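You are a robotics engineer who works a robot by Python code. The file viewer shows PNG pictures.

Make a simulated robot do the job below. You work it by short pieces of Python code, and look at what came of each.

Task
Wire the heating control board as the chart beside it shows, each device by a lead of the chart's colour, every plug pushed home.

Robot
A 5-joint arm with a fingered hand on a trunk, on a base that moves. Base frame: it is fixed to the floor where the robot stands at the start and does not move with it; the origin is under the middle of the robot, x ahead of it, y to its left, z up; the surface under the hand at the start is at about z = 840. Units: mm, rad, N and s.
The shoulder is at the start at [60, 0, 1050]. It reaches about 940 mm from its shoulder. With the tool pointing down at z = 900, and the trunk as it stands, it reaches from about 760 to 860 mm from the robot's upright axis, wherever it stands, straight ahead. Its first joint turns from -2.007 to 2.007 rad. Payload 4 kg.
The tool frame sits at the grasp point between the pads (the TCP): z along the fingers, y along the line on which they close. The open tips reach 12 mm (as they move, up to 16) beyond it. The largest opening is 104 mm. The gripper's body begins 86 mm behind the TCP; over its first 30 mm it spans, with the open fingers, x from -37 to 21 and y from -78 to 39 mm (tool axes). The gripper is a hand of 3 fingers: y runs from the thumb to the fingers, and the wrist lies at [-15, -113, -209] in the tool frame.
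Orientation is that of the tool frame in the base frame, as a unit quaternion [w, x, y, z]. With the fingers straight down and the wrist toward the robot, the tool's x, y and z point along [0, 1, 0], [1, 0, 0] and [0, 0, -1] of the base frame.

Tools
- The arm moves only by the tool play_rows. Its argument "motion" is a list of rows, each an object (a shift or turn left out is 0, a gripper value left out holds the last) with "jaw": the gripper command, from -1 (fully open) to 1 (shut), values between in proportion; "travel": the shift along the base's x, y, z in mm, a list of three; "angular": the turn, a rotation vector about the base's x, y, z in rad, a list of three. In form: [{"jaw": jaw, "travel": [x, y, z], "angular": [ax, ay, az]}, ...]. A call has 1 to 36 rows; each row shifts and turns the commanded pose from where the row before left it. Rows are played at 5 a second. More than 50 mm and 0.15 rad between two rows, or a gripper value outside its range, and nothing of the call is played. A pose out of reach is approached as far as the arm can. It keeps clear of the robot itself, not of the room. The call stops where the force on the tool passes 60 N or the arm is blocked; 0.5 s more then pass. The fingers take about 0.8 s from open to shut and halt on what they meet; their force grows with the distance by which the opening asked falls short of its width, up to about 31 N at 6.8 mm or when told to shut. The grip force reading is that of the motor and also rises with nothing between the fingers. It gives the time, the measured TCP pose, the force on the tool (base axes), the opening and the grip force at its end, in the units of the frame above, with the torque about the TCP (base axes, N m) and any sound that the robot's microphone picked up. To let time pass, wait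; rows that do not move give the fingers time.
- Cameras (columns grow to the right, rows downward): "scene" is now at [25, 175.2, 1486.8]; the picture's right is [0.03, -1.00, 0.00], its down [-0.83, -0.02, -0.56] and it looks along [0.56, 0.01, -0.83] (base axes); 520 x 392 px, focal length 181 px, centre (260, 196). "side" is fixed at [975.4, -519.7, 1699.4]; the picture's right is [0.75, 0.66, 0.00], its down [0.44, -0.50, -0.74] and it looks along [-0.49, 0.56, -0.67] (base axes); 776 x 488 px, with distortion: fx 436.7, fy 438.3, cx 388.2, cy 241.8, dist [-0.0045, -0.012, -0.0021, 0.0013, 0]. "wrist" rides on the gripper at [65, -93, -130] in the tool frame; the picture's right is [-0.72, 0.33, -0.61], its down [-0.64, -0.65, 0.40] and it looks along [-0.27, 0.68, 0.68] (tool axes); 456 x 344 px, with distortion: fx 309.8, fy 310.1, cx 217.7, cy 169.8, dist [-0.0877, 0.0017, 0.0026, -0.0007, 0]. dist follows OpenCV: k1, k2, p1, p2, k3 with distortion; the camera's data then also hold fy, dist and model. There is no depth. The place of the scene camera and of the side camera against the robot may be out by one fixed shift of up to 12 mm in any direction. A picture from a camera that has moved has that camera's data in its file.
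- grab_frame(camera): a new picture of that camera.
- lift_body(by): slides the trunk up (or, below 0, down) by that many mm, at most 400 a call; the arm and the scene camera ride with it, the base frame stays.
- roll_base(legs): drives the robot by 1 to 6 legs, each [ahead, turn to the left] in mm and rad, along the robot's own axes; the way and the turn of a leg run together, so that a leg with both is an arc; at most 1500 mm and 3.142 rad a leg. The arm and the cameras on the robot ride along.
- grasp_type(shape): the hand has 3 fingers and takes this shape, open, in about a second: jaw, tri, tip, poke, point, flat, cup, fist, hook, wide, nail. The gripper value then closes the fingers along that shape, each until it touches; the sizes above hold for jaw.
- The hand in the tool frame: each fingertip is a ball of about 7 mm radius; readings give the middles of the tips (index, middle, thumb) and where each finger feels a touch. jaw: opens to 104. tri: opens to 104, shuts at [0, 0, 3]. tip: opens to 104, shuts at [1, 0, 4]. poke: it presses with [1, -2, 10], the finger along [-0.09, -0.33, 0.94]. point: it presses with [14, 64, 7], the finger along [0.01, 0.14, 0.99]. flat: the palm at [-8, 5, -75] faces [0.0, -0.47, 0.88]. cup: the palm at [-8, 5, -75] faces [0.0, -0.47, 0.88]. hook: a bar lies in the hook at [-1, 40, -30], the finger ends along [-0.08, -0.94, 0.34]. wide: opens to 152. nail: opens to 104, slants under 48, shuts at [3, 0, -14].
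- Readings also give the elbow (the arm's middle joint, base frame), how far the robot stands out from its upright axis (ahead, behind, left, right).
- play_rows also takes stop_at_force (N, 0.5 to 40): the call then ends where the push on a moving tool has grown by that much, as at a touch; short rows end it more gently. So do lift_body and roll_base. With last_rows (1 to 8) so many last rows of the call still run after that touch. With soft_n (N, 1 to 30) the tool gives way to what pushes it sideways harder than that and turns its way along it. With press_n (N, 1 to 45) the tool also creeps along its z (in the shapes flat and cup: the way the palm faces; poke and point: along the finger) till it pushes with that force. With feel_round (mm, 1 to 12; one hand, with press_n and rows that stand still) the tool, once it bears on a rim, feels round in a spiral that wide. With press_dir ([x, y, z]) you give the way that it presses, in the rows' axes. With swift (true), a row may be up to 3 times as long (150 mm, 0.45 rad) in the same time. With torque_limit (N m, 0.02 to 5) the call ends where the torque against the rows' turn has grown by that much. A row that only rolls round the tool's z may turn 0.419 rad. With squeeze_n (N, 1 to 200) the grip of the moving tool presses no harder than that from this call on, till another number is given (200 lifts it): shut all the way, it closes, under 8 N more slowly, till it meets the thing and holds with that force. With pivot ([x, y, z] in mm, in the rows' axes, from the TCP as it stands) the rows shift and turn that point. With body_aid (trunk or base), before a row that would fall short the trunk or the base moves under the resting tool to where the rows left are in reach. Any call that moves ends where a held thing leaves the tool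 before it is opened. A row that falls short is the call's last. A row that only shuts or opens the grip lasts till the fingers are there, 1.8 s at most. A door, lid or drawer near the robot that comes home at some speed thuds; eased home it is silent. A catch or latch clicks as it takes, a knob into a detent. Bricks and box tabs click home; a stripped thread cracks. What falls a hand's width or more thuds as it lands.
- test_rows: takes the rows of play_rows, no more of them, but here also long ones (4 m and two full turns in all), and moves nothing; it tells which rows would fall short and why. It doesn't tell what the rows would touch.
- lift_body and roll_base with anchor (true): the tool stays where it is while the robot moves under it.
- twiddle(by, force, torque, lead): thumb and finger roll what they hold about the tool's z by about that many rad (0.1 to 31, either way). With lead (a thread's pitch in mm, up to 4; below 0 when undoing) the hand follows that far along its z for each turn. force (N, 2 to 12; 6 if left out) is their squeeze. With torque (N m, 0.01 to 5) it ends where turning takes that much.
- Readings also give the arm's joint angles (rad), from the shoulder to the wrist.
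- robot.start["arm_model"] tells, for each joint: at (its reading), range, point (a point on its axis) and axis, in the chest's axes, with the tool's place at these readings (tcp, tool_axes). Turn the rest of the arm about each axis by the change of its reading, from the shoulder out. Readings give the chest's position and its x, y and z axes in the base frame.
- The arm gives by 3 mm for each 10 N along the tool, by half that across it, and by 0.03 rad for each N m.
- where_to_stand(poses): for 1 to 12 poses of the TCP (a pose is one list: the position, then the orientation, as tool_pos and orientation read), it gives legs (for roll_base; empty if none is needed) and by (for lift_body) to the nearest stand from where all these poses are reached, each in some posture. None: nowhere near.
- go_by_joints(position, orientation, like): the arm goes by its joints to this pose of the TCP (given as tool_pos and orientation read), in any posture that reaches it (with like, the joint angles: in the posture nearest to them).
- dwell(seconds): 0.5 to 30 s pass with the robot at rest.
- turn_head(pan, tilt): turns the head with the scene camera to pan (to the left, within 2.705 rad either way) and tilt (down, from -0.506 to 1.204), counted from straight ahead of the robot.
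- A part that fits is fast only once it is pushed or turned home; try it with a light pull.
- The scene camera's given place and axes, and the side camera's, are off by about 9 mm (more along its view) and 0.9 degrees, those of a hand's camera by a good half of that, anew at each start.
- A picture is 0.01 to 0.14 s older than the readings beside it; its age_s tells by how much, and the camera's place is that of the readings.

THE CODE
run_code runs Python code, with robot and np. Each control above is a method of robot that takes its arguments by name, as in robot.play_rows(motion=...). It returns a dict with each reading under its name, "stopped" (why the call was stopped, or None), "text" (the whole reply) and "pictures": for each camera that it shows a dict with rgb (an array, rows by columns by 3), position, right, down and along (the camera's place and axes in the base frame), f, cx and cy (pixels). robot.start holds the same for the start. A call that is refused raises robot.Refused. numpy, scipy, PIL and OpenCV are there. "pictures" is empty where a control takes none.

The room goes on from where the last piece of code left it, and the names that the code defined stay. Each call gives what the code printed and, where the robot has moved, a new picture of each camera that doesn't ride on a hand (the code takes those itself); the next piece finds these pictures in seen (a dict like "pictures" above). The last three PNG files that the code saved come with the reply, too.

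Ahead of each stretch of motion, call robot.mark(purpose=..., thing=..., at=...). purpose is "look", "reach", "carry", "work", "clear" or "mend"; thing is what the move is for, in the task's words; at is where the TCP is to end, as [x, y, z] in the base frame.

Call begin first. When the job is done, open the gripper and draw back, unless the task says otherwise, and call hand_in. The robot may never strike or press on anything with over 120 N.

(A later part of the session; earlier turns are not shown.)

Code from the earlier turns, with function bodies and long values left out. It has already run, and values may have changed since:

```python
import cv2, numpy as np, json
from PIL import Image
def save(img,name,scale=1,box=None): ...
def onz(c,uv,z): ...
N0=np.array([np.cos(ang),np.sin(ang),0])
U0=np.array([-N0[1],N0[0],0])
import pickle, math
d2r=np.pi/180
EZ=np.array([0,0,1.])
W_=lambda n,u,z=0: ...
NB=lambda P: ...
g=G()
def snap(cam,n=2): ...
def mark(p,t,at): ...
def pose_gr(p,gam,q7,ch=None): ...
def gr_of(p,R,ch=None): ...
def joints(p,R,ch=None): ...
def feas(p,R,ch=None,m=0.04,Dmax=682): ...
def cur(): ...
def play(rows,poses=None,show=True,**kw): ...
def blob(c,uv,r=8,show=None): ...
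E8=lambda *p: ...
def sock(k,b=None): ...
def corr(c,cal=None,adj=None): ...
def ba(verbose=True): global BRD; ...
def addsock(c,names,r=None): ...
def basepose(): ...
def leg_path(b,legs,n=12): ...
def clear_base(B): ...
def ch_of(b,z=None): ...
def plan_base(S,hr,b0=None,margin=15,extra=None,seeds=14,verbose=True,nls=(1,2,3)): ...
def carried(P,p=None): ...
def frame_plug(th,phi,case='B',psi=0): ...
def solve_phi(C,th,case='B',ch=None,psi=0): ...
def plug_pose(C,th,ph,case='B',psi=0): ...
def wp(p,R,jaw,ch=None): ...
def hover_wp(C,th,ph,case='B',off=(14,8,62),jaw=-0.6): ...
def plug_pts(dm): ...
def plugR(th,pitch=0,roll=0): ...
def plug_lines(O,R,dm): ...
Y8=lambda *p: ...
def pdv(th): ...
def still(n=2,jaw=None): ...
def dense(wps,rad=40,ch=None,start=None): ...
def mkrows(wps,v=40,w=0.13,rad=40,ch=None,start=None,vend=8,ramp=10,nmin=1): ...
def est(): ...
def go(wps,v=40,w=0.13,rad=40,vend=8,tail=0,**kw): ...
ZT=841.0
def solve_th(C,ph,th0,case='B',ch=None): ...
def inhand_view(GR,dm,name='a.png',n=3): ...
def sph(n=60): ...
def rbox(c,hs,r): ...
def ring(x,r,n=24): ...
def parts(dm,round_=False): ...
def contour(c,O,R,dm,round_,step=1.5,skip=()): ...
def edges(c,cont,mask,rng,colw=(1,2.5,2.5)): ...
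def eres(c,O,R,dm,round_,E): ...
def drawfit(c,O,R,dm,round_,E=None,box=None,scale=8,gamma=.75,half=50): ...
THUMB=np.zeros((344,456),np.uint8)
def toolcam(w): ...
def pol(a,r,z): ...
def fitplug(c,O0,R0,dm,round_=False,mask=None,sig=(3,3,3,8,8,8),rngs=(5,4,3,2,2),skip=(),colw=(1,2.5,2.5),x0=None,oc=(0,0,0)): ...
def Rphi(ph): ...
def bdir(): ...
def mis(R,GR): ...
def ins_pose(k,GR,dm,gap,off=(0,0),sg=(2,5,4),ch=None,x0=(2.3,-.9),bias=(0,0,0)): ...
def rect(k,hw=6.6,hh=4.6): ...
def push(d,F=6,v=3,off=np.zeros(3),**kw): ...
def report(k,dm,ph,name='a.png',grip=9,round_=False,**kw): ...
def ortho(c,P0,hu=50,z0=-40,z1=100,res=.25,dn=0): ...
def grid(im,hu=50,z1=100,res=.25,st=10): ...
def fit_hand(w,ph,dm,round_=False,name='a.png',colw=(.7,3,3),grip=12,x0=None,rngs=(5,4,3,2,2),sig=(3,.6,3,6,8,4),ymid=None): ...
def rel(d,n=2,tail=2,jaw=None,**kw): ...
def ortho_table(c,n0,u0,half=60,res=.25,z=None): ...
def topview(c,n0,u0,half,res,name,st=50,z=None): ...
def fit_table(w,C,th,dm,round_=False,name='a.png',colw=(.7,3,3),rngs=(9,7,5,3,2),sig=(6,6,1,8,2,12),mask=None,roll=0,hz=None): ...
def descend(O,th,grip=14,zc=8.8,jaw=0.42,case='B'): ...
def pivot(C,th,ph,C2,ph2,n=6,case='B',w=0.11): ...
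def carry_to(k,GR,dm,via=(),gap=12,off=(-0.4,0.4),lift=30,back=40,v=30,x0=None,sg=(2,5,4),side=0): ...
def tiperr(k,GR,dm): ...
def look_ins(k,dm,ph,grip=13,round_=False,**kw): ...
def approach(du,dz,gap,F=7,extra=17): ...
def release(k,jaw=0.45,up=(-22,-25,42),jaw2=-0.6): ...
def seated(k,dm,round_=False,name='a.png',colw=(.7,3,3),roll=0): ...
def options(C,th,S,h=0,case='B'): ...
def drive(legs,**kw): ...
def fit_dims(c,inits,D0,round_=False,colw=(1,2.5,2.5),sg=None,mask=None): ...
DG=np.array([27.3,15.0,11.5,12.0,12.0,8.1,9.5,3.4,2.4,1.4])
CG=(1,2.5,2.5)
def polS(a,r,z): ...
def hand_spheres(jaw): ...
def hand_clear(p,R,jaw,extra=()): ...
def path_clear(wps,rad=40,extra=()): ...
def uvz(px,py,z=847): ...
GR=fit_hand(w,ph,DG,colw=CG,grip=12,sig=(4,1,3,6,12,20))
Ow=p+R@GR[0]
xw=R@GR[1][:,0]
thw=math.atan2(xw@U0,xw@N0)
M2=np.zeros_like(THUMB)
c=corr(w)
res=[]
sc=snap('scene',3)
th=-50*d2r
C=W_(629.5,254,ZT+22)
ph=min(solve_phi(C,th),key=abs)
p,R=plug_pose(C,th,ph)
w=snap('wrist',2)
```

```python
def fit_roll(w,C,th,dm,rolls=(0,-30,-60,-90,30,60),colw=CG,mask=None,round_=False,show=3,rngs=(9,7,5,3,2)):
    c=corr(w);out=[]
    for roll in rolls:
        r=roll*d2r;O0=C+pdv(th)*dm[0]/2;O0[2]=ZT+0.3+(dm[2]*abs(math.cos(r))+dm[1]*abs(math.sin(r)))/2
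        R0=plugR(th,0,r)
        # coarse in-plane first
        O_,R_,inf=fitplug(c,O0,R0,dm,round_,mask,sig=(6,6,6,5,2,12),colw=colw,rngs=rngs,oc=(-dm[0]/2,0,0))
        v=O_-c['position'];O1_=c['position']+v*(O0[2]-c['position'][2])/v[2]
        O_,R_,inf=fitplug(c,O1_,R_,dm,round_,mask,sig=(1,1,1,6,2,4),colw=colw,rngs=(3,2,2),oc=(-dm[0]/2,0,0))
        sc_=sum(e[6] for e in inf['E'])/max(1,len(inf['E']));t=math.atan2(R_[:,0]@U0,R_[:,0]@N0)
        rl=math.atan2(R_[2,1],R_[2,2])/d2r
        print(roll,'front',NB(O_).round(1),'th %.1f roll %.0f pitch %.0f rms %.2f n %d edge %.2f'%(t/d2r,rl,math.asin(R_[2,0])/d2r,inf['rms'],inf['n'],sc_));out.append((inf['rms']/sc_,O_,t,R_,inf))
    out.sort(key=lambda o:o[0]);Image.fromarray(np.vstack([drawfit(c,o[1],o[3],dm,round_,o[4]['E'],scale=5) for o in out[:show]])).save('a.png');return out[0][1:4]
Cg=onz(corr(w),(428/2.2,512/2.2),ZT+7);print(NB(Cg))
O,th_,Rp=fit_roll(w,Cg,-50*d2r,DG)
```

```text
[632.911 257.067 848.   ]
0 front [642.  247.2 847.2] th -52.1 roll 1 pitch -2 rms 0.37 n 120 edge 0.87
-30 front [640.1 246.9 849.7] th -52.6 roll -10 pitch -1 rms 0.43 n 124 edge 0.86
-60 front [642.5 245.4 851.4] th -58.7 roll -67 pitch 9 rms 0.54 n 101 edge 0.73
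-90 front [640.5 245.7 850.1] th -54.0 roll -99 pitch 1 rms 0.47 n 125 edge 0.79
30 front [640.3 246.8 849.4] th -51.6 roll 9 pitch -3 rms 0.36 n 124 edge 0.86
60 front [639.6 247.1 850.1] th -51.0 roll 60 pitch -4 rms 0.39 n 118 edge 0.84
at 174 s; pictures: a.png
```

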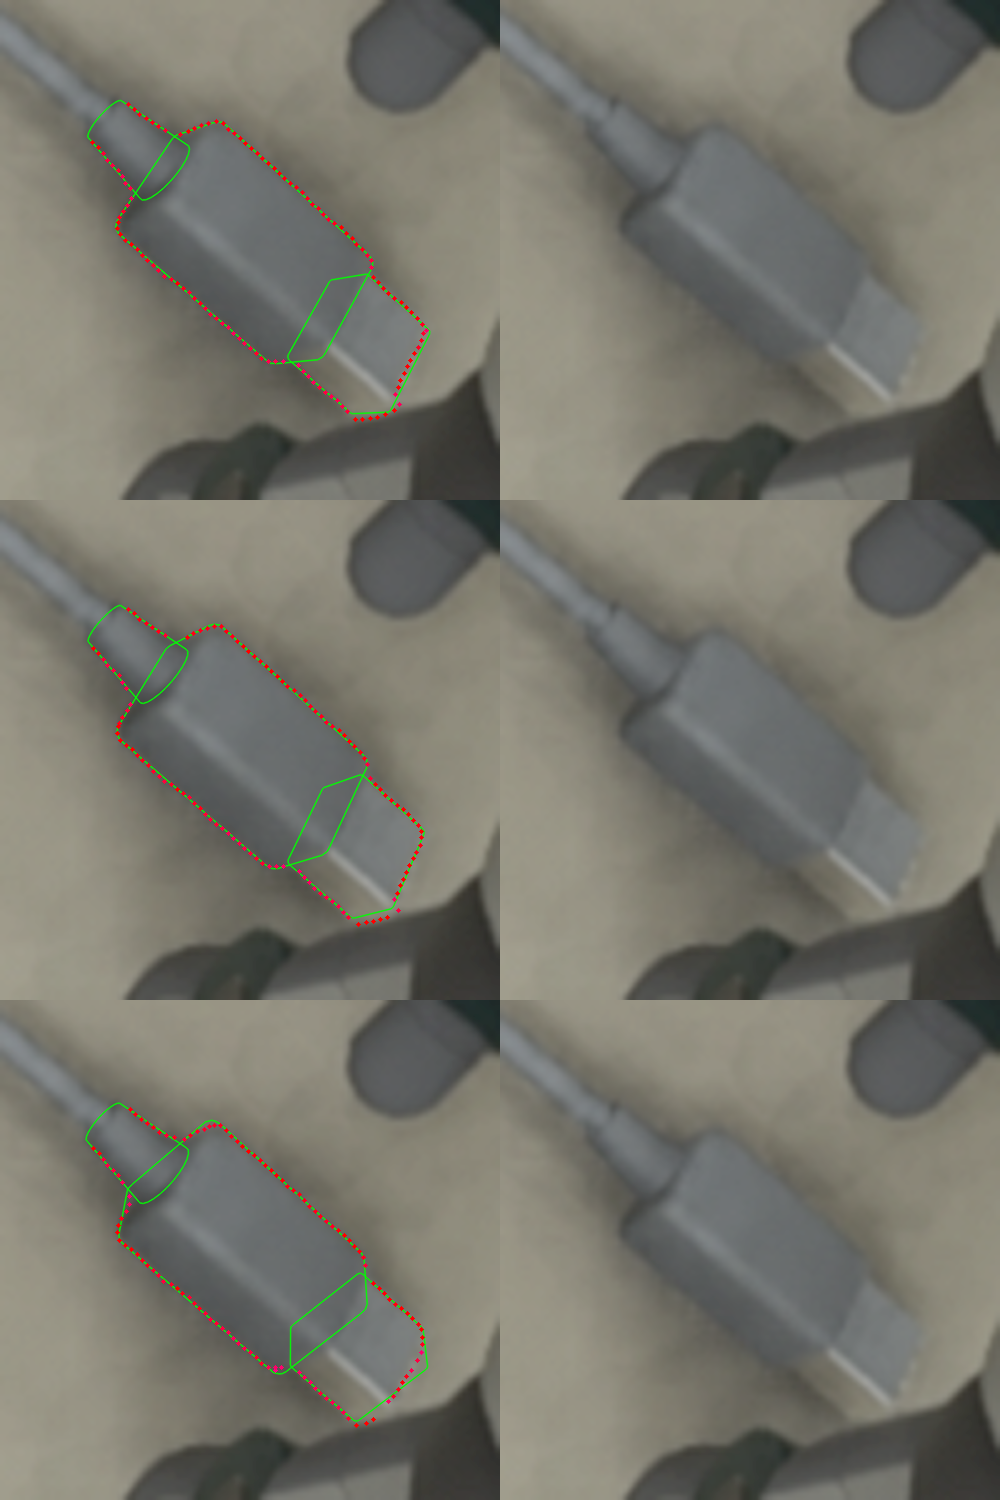

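```python
O=W_(642,247.2,847);th=-52*d2r
C=O-15*pdv(th);C[2]=ZT+9.5;ph=min(solve_phi(C,th),key=abs);p,R=plug_pose(C,th,ph)
mark('reach','grey lead',p)
go([wp(p,R,0.42)],v=8,vend=2)
play([{'jaw':1}],squeeze_n=3)
print(g.r['fingertips'],g.r.get('touch'))
w=snap('wrist',1);GR=fit_hand(w,ph,DG,colw=CG,grip=14)
```

```text
t 174.5 stop: None | tcp nuz [632.2 258.6 854.6] F nuz [ 0.2 -0.1  0.9] w 29.3 gf 0.1 | base [ 228.1  -43.8 1129.2] -6.8 q [-0.813  0.572  2.292 -0.37   0.038]
   >> joints allow a turn about the tool's z of: [0.0, 0.0]
   err nuz [-1.7 -0.6  0.8] rot [-0.04 -0.07  0.03]
t 175.8 stop: None | tcp nuz [632.2 258.5 854.7] F nuz [ 0.3 -0.7  0.7] w 11.2 gf 2.8 | base [ 228.1  -43.8 1129.2] -6.8 q [-0.813  0.571  2.293 -0.37   0.038]
   >> mean force: [0.03, 0.18, 0.2] | touch: [[0.8, 7.5, 3.9], -, [0.0, -7.1, 3.2]] | joints allow a turn about the tool's z of: [0.0, 0.0]
[[1.1, 11.8, 3.1], [-8.9, -2.7, -49.7], [-0.3, -14.2, 3.0]] [[0.8, 7.5, 3.9], None, [0.0, -7.1, 3.2]]
pinch in plug [-14.7   0.2   4.3] phi -1.8 yaw -0.7 roll 1.7 rms 0.20 n 65 tip(tool) [-26.3  -1.1   6.8] ys [-1.2 -1.2  0.2]
at 176 s; pictures: scene, side, a.png
```

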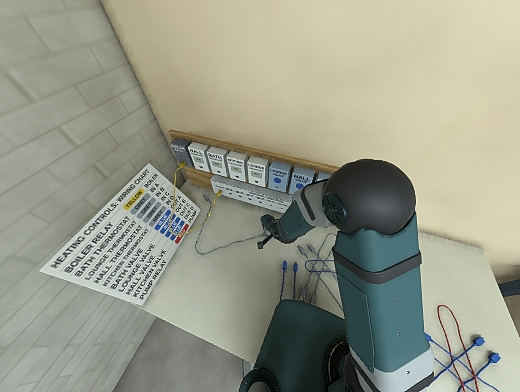

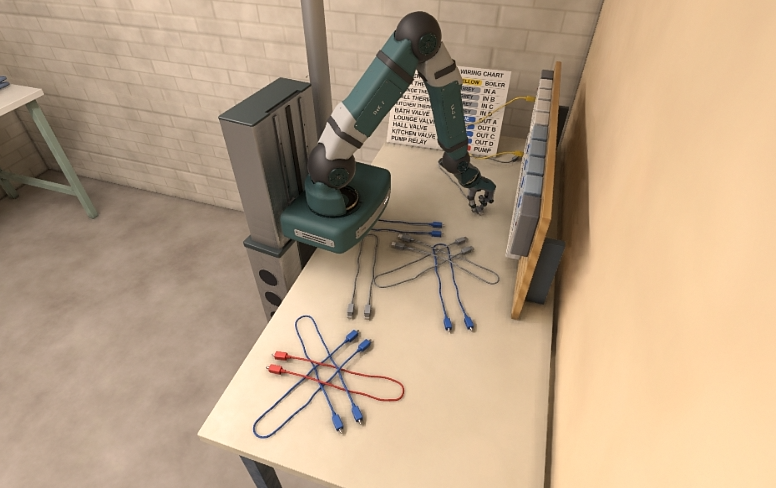

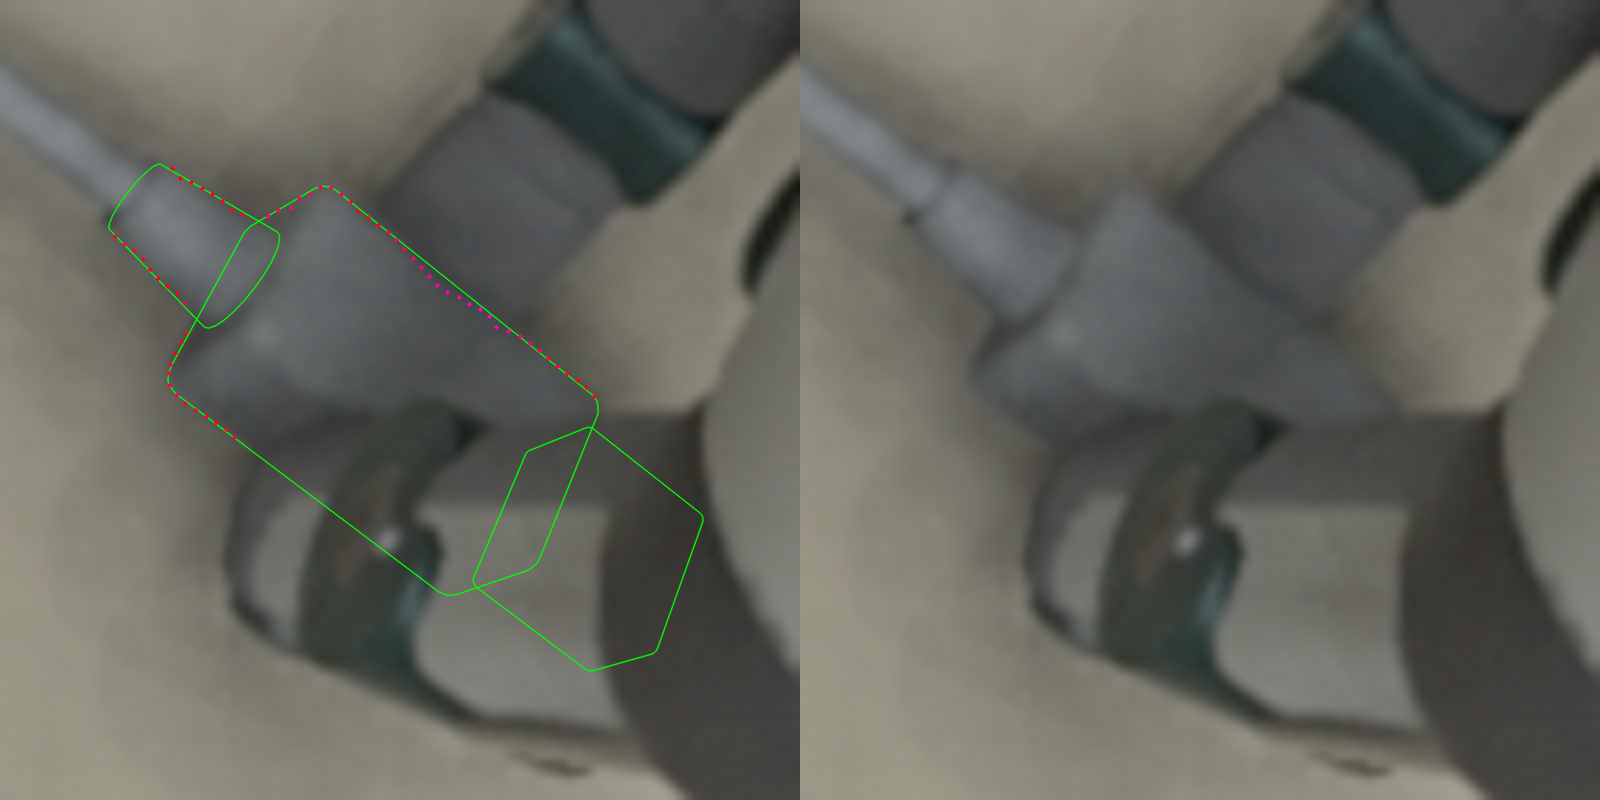

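```python
mark('work','grey lead',C)
C2=C+W_(-3,0,-1.2);ph2=32*d2r
th2=pivot(C,th,ph,C2,ph2);print(th2/d2r)
C,th,ph=C2,th2,ph2
print(g.r['fingertips'],g.r.get('touch'))
w=snap('wrist',1);GR=fit_hand(w,ph,DG,colw=CG,grip=14)
```

```text
t 178.3 stop: None | tcp nuz [628.1 259.9 853.1] F nuz [-0.3 -1.2 -0.3] w 9.3 gf 2.8 | base [ 228.1  -43.9 1129.2] -6.8 q [-0.89   0.611  2.389 -0.677 -0.803]
   >> touch: [[1.5, 7.0, 3.6], -, [0.1, -8.4, 2.5]] | joints allow a turn about the tool's z of: [0.0, 0.0]
   err nuz [-0.5 -0.3  0.7] rot [-0.3   0.31 -0.16]
-10.648396804702744
[[0.5, 11.2, 4.0], [-9.5, -3.8, -53.7], [-0.4, -12.2, 3.0]] [[1.5, 7.0, 3.6], None, [0.1, -8.4, 2.5]]
pinch in plug [-13.9   0.3   3.5] phi 35.0 yaw -2.3 roll 4.1 rms 0.33 n 52 tip(tool) [-18.7  -1.9  21.1] ys [-0.5 -1.2 -0.7]
at 178 s; pictures: scene, side, a.png
```

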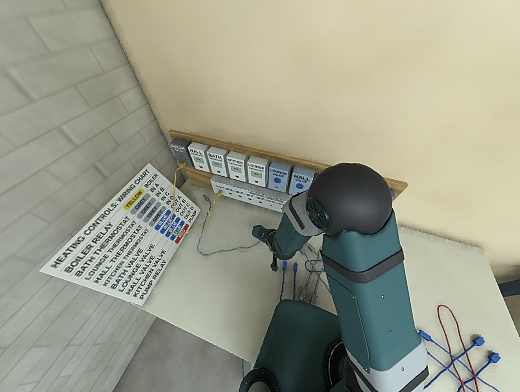

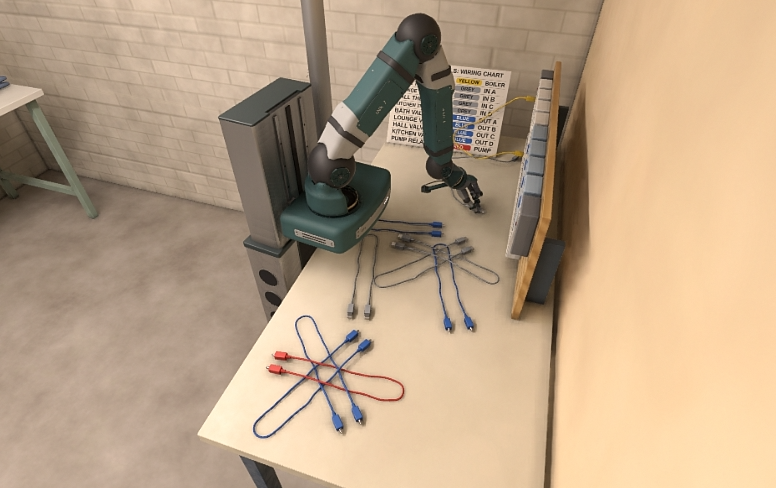

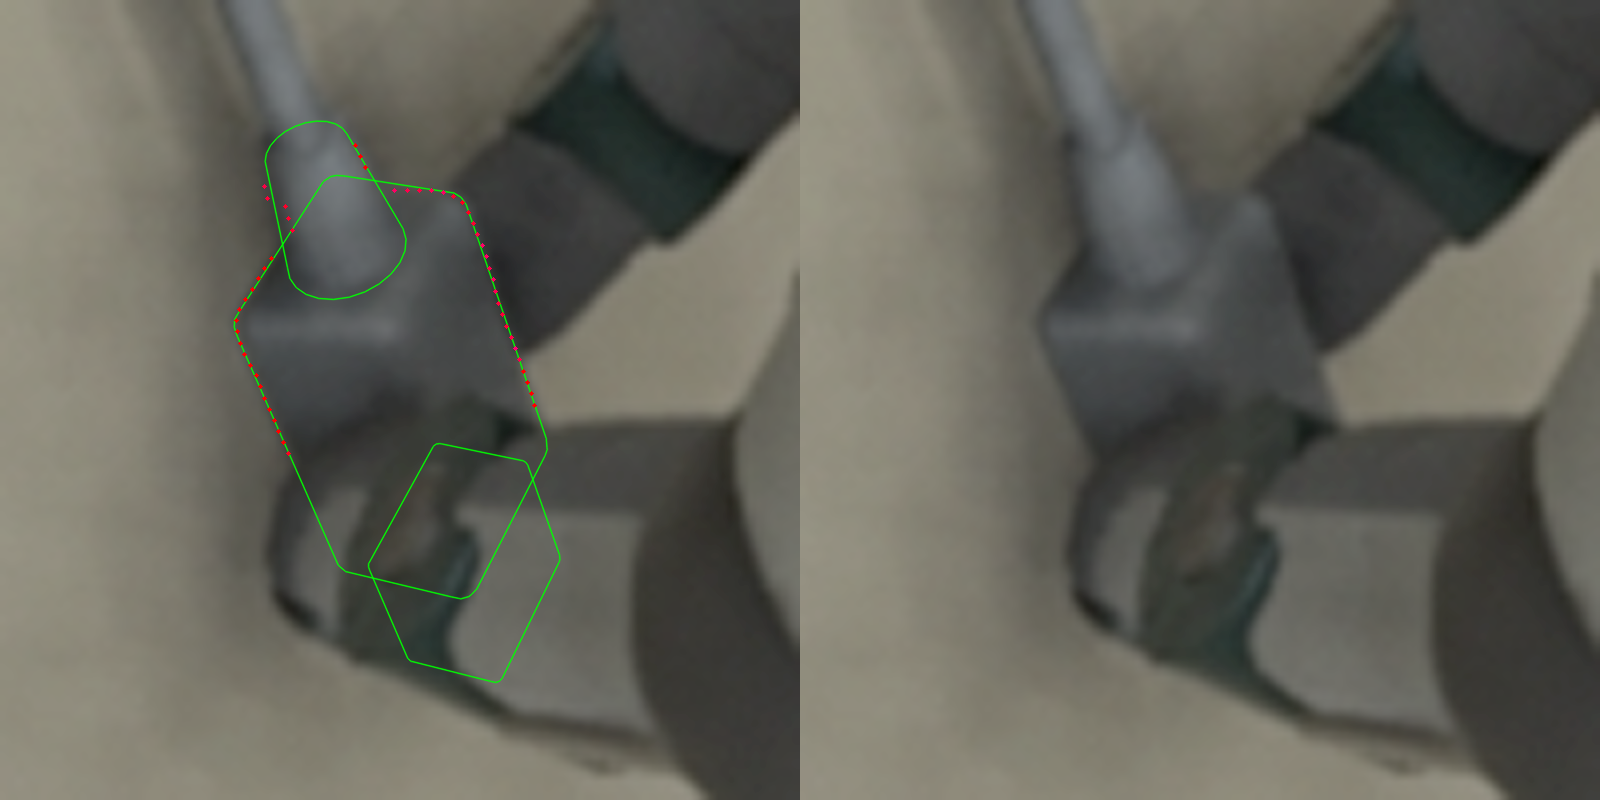

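```python
rel([0,0,-2.2],2,3)
print(g.r['fingertips'],g.r.get('touch'))
w=snap('wrist',1);GR=fit_hand(w,ph,DG,colw=CG,grip=14)
```

```text
t 179.4 stop: None | tcp nuz [628.8 259.1 853.2] F nuz [-0.2 -0.4  2.6] w 9.2 gf 3.5 | base [ 228.   -44.  1129.2] -6.8 q [-0.89   0.614  2.388 -0.679 -0.803]
   >> mean force: [-0.02, -0.24, 2.61] | touch: [[0.7, 7.5, 4.7], -, [0.3, -7.9, 2.7]] | joints allow a turn about the tool's z of: [0.0, 0.0]
   mean F nuz [-0.12 -0.21  2.61]
[[0.5, 11.2, 4.0], [-9.5, -3.8, -53.7], [-0.4, -12.2, 3.0]] [[0.7, 7.5, 4.7], None, [0.3, -7.9, 2.7]]
pinch in plug [-14.2   0.4   3. ] phi 34.4 yaw -2.2 roll 5.6 rms 0.21 n 51 tip(tool) [-19.4  -1.7  20.7] ys [-0.5 -1.2 -0.2]
at 179 s; pictures: scene, side, a.png
```

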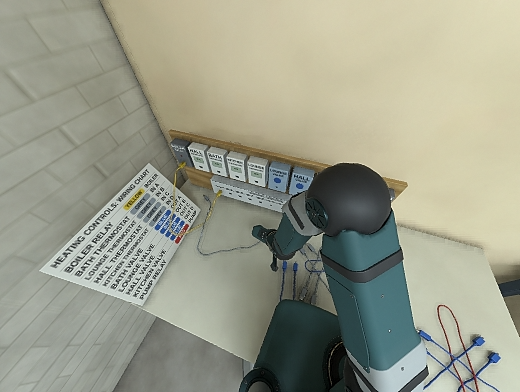

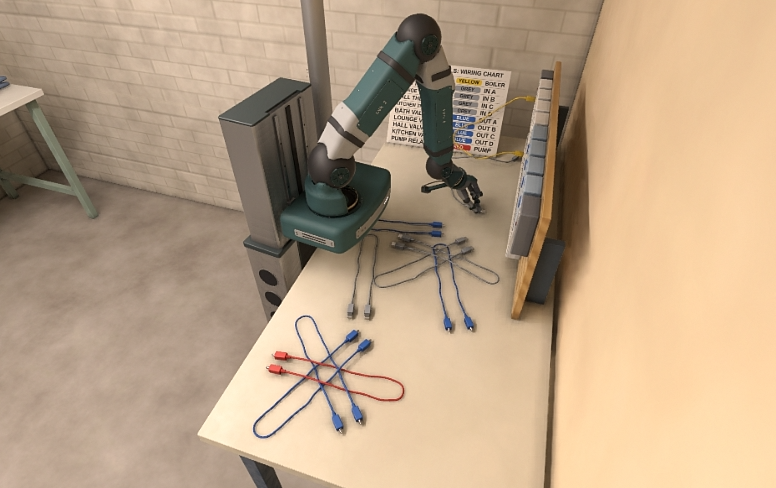

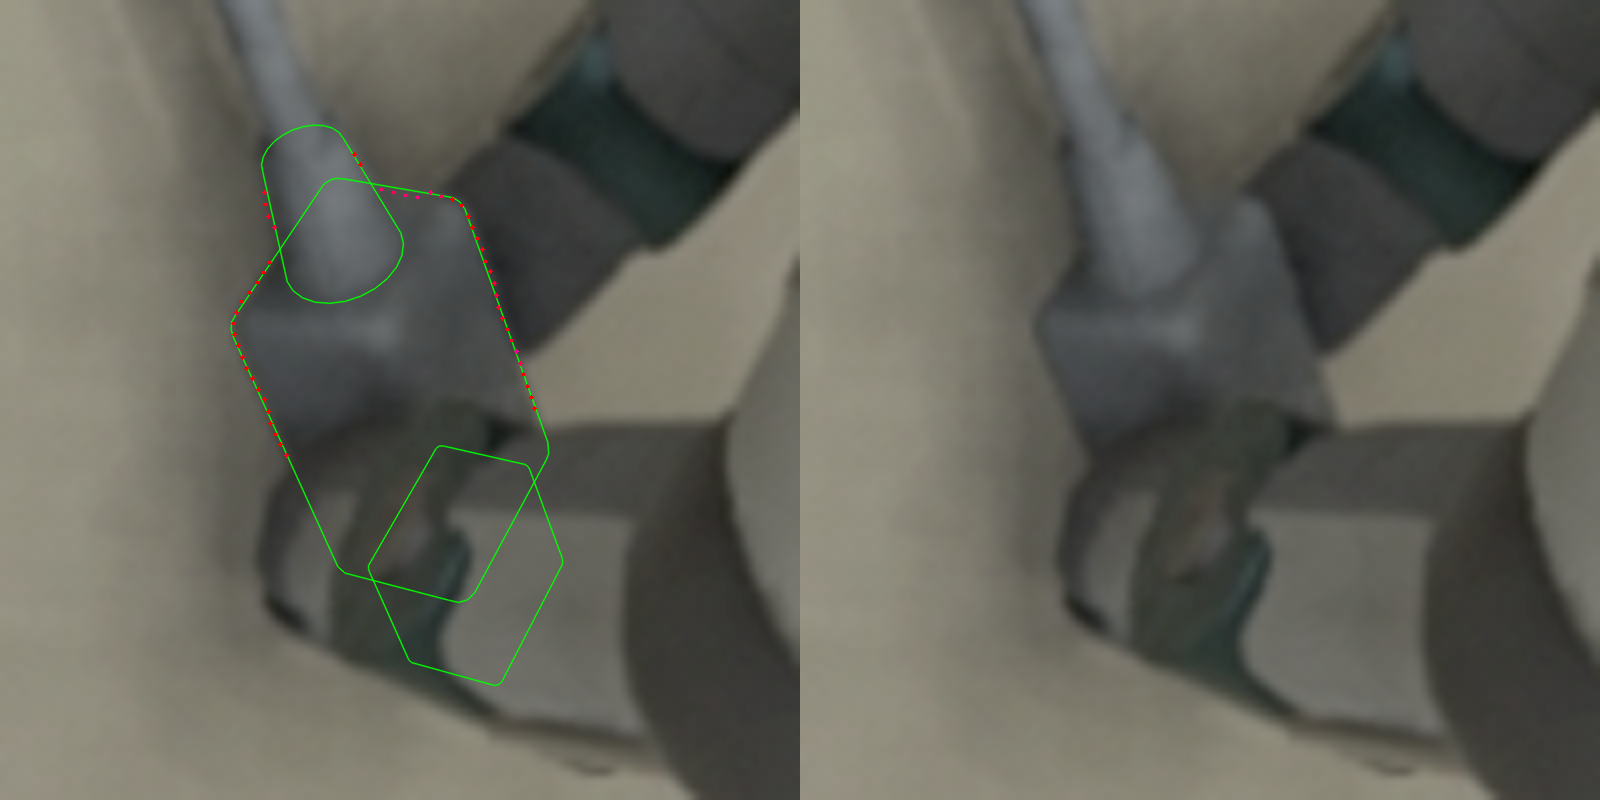

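```python
def plugdir(p,gm,q7,GR):
    R=pose_gr(p,gm,q7);x=R@GR[1][:,0];y=R@GR[1][:,1]
    return round(math.atan2(x@U0,x@N0)/d2r),round(math.asin(x[2])/d2r),round(math.asin(y[2])/d2r)
p,R=cur();gm,q7,_=gr_of(p,R);print(gm/d2r,q7)
top=W_(640,440,1468)
for gm2 in (120,125,130):
    for q in (-0.8,-0.5,-0.2):
        print(gm2,q,feas(top,pose_gr(top,gm2*d2r,q)),joints(top,pose_gr(top,gm2*d2r,q))[1].round(),plugdir(top,gm2*d2r,q,GR))
play([{'jaw':1}],squeeze_n=7)
print(g.r['fingertips'],g.r.get('touch'))
mark('carry','grey lead',top)
go([(p+EZ*60,gm,q7,1),(W_(625,330,1050),gm,q7,1)],v=35,rad=40,vend=20)
print(g.r['fingertips'],g.r.get('touch'))
w=snap('wrist',1);GR=fit_hand(w,ph,DG,colw=CG,grip=14)
```

```text
133.0574546608568 -0.8032185821030513
Traceback (most recent call last):
  File "code79", line 8, in <module>
    print(gm2,q,feas(top,pose_gr(top,gm2*d2r,q)),joints(top,pose_gr(top,gm2*d2r,q))[1].round(),plugdir(top,gm2*d2r,q,GR))
                                                 ^^^^^^^^^^^^^^^^^^^^^^^^^^^^^^^^^^^^^^^^^^^
AttributeError: 'float' object has no attribute 'round'
at 179 s; pictures: none, as the robot has not moved
```

```python
for gm2 in (120,125,130):
    for q in (-0.8,-0.5,-0.2):
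        print(gm2,q,feas(top,pose_gr(top,gm2*d2r,q)),round(joints(top,pose_gr(top,gm2*d2r,q))[1]),plugdir(top,gm2*d2r,q,GR))
play([{'jaw':1}],squeeze_n=7)
print(g.r['fingertips'],g.r.get('touch'))
mark('carry','grey lead',top)
go([(p+EZ*60,gm,q7,1),(W_(625,330,1050),gm,q7,1)],v=35,rad=40,vend=20)
print(g.r['fingertips'],g.r.get('touch'))
w=snap('wrist',1);GR=fit_hand(w,ph,DG,colw=CG,grip=14)
```

```text
120 -0.8 True 642 (-2, 4, 16)
120 -0.5 True 645 (-11, -9, 23)
120 -0.2 True 644 (-19, -23, 26)
125 -0.8 True 663 (-1, 2, 12)
125 -0.5 True 666 (-12, -11, 18)
125 -0.2 True 665 (-21, -24, 21)
130 -0.8 False 683 (-1, -1, 8)
130 -0.5 False 686 (-13, -13, 14)
130 -0.2 False 686 (-24, -25, 16)
t 180.1 stop: None | tcp nuz [628.9 259.1 852.7] F nuz [-0.1  0.3  3.8] w 10.5 gf 7.3 | base [ 228.   -44.  1129.2] -6.8 q [-0.89   0.616  2.388 -0.681 -0.803]
   >> mean force: [0.22, -0.11, 2.5] | touch: [[0.8, 7.0, 2.7], -, [-0.3, -7.4, 3.5]] | joints allow a turn about the tool's z of: [0.0, 0.0]
[[1.2, 9.5, 3.7], [-8.9, -2.7, -55.8], [0.2, -11.1, 2.0]] [[0.8, 7.0, 2.7], None, [-0.3, -7.4, 3.5]]
t 182.0 stop: None | tcp nuz [ 626.3  331.1 1050.7] F nuz [ 0.1 -1.2  0.7] w 9.0 gf 7.0 | base [ 228.2  -43.8 1129.2] -6.8 q [-0.995  0.134  2.218 -0.035 -0.808]
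   >> touch: [[0.4, 7.3, 3.0], -, [-0.6, -8.9, 2.8]] | joints allow a turn about the tool's z of: [0.0, 0.0]
   err nuz [1.3 1.1 0.7] rot [-0.14 -0.13  0.2 ]
[[1.2, 9.5, 3.7], [-9.2, -2.1, -58.1], [0.4, -10.7, 2.7]] [[0.4, 7.3, 3.0], None, [-0.6, -8.9, 2.8]]
pinch in plug [-14.3   0.2   3.1] phi 29.2 yaw -2.0 roll 2.4 rms 0.58 n 52 tip(tool) [-20.9  -1.9  18.9] ys [-0.6 -1.2 -0.8]
at 182 s; pictures: scene, side, a.png
```

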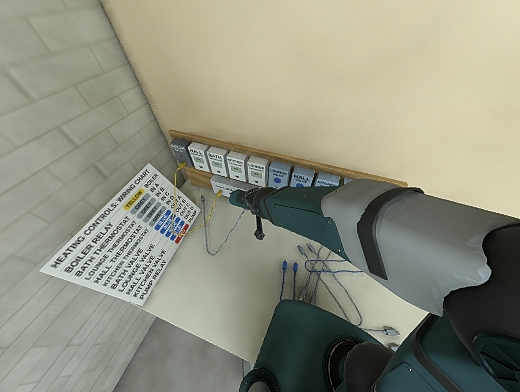

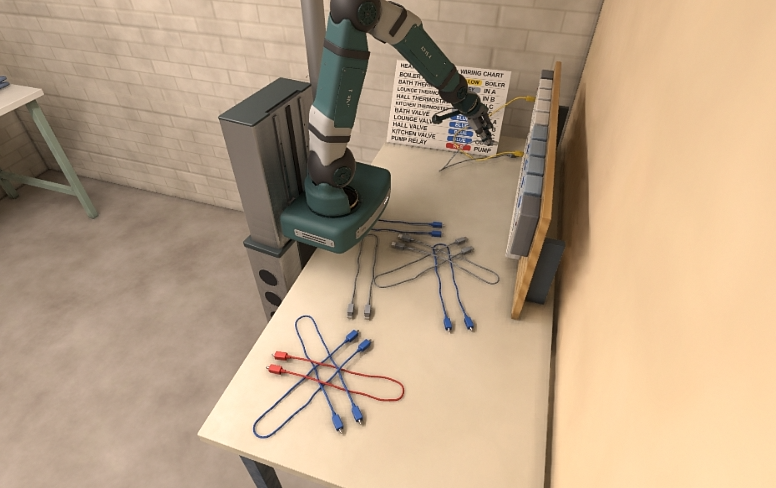

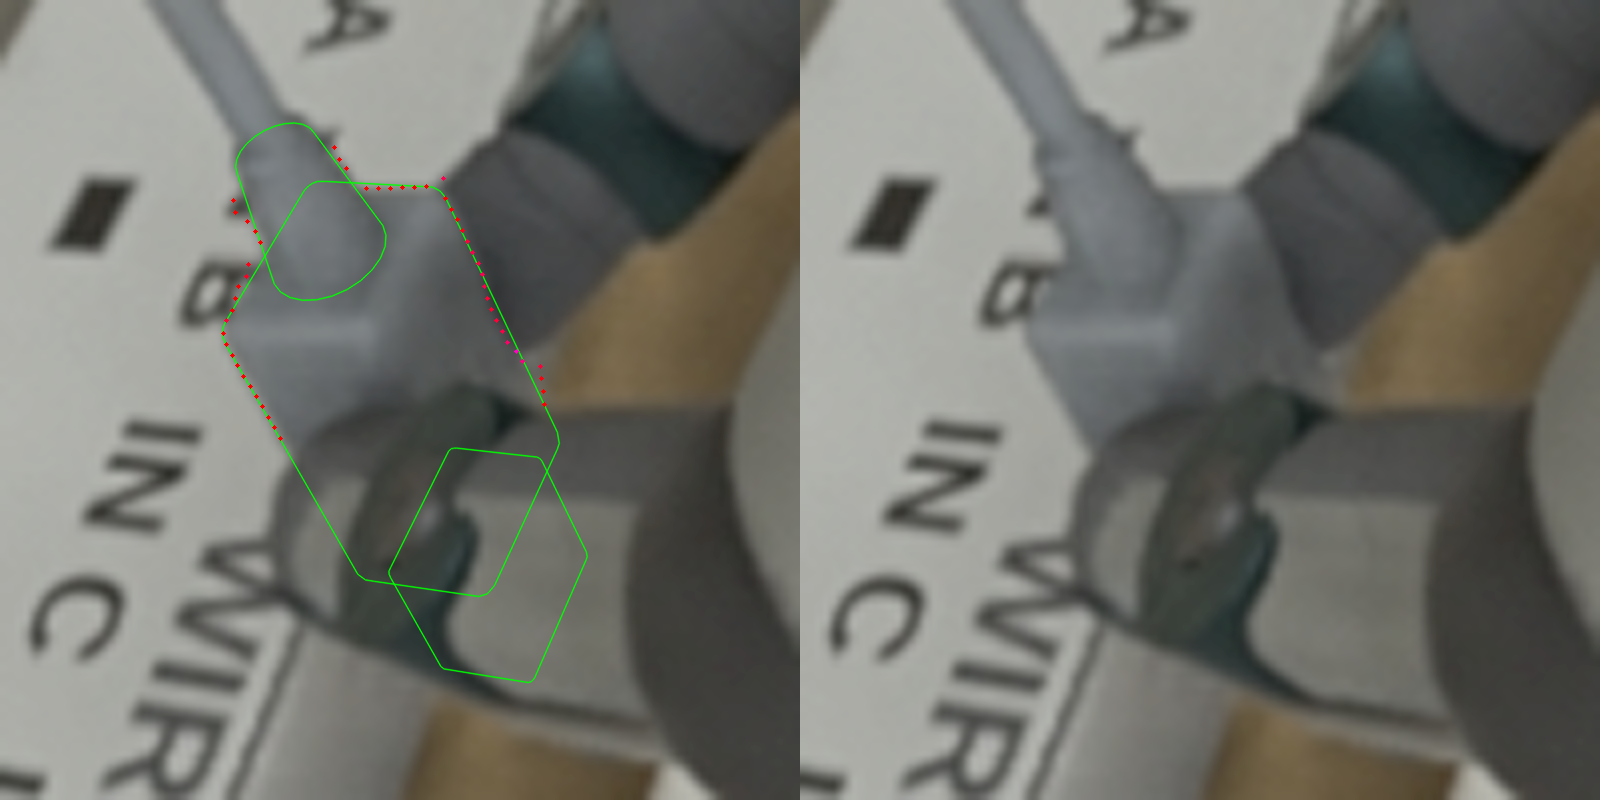

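```python
top=W_(635,430,1480)
go([(W_(635,410,1300),127*d2r,-0.75,1),(top,122*d2r,-0.62,1)],v=45,rad=80,vend=8)
print(g.r['fingertips'],g.r.get('touch'))
sd=snap('side',1);w=snap('wrist',1);save(sd['rgb'],'b.png',4,(380,0,600,260));GR=fit_hand(w,29*d2r,DG,colw=CG,grip=14);save(w['rgb'],'c.png',2)
```

```text
t 185.2 stop: None | tcp nuz [ 634.8  429.2 1476.9] F nuz [-0.9  0.2 -0.5] w 9.0 gf 6.9 | base [ 228.1  -43.9 1129.2] -6.8 q [-1.079  0.195  0.953  0.977 -0.616]
   >> touch: [[1.7, 7.6, 3.1], -, [0.1, -8.8, 3.0]] | joints allow a turn about the tool's z of: [0.0, 0.0]
   err nuz [-0.2 -0.8 -3.1] rot [ 0.25  0.11 -0.14]
[[1.2, 9.5, 3.7], [-9.2, -2.1, -58.1], [0.4, -10.7, 2.7]] [[1.7, 7.6, 3.1], None, [0.1, -8.8, 3.0]]
pinch in plug [-14.5   0.1   3.2] phi 21.6 yaw -1.8 roll 3.3 rms 0.34 n 56 tip(tool) [-22.9  -1.5  16.1] ys [-0.6 -1.2 -0.6]
at 186 s; pictures: scene, side, b.png, a.png, c.png
```

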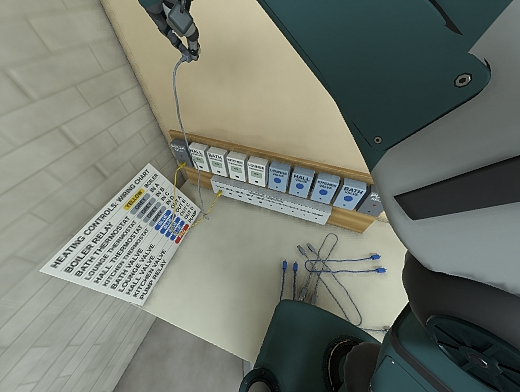

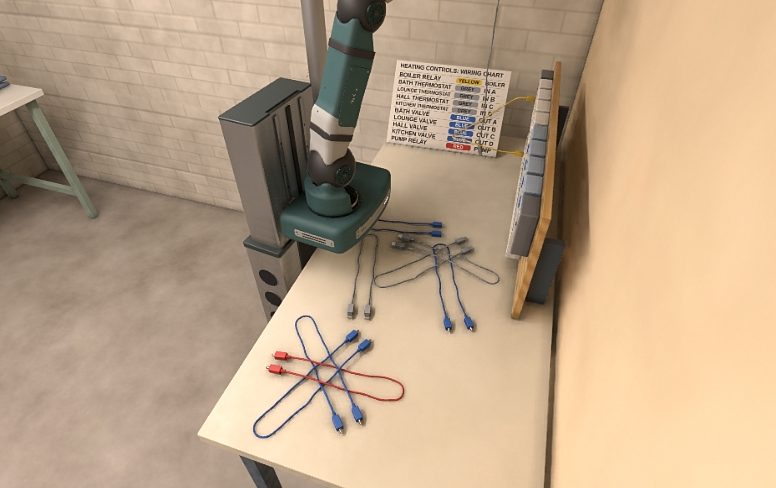

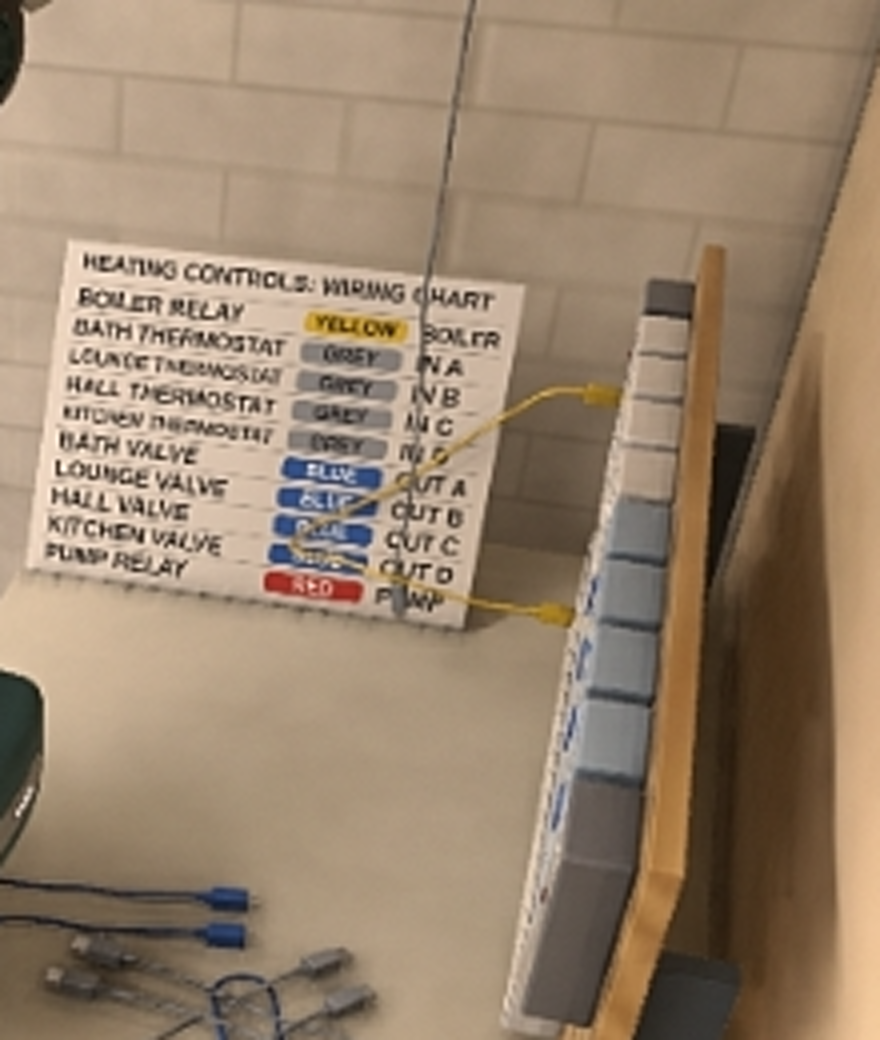

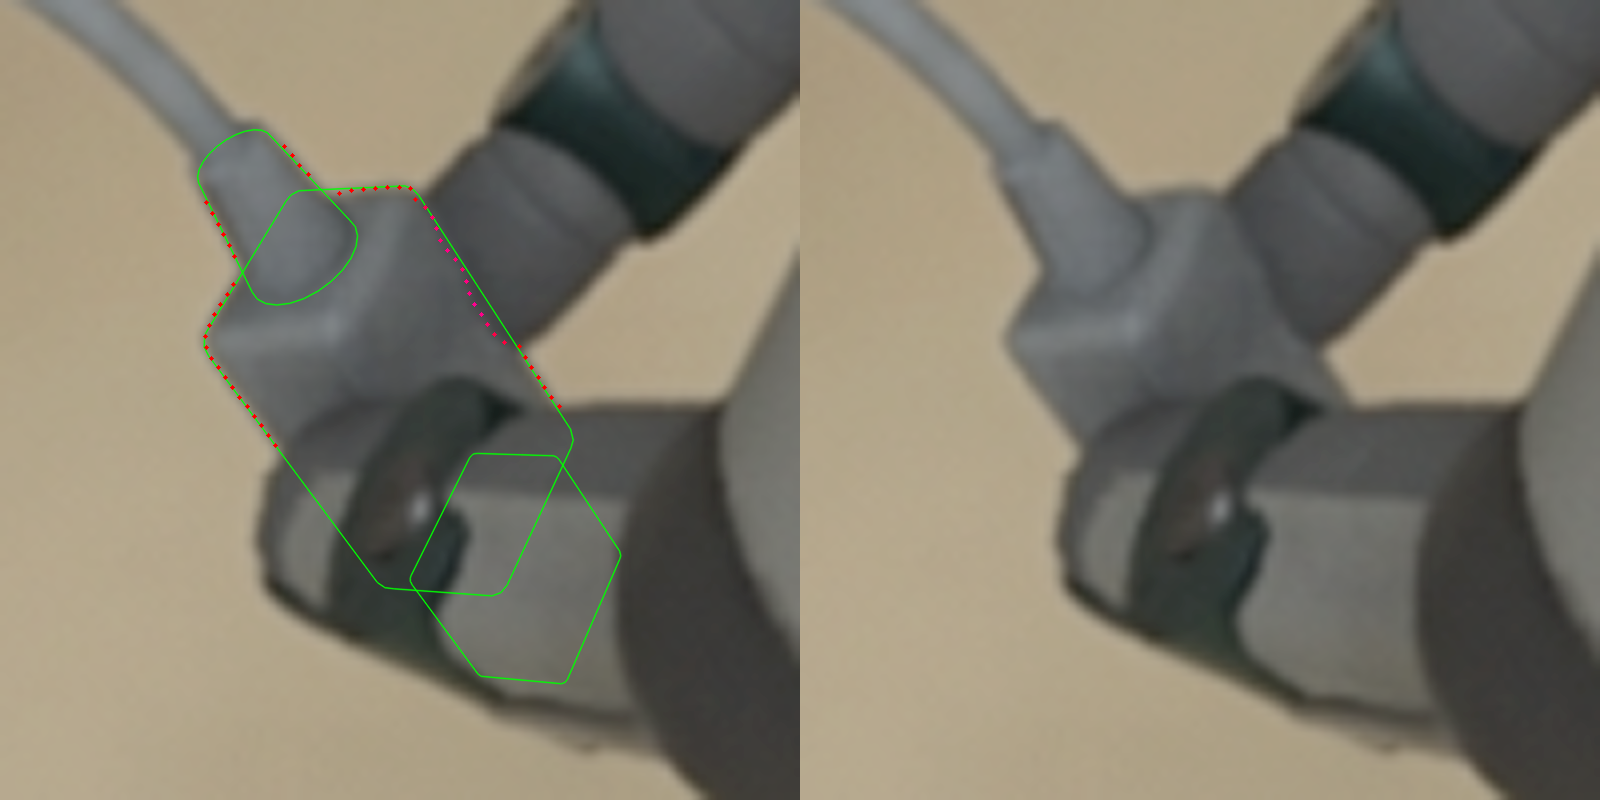

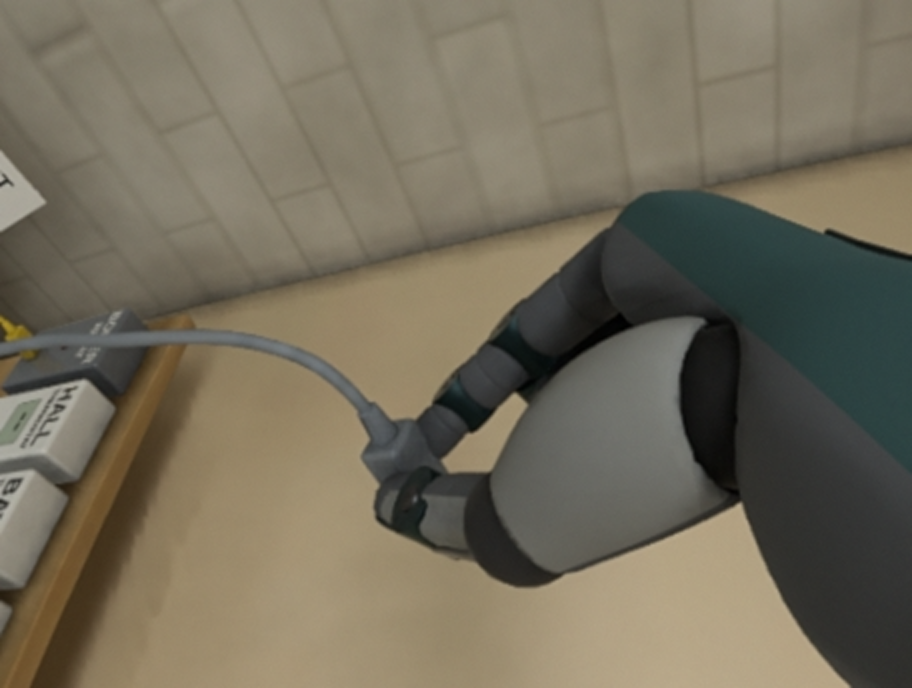

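```python
play([{'jaw':1}],squeeze_n=10)
print(g.r['fingertips'],g.r.get('touch'))
ims=[];ims2=[]
for i in range(3):
    sd=snap('side',1);sc=snap('scene',1)
    ims.append(cv2.resize(sd['rgb'][110:200,430:540],None,fx=5,fy=5,interpolation=cv2.INTER_CUBIC));ims2.append(cv2.resize(sc['rgb'][170:260,165:275],None,fx=5,fy=5,interpolation=cv2.INTER_CUBIC))
Image.fromarray(np.vstack([np.hstack(ims),np.hstack(ims2)])).save('b.png')
w=snap('wrist',1);GR=fit_hand(w,20*d2r,DG,colw=CG,grip=14,name=None)
```

```text
t 189.1 stop: None | tcp nuz [ 635.1  429.3 1476.6] F nuz [-0.3 -0.6  0.1] w 8.8 gf 10.0 | base [ 228.1  -43.8 1129.2] -6.8 q [-1.079  0.195  0.955  0.976 -0.616]
   >> mean force: [-0.41, -0.08, -0.26] | touch: [[0.3, 7.8, 3.9], -, [0.4, -6.9, 3.7]] | joints allow a turn about the tool's z of: [0.0, 0.0]
[[1.2, 10.5, 4.2], [-9.0, -2.6, -59.1], [0.6, -11.1, 2.0]] [[0.3, 7.8, 3.9], None, [0.4, -6.9, 3.7]]
pinch in plug [-15.1   0.2   3.5] phi 16.0 yaw -0.6 roll 1.4 rms 0.36 n 59 tip(tool) [-24.5  -0.7  14.3] ys [-0.3 -1.2  0.4]
at 190 s; pictures: scene, side, b.png
```

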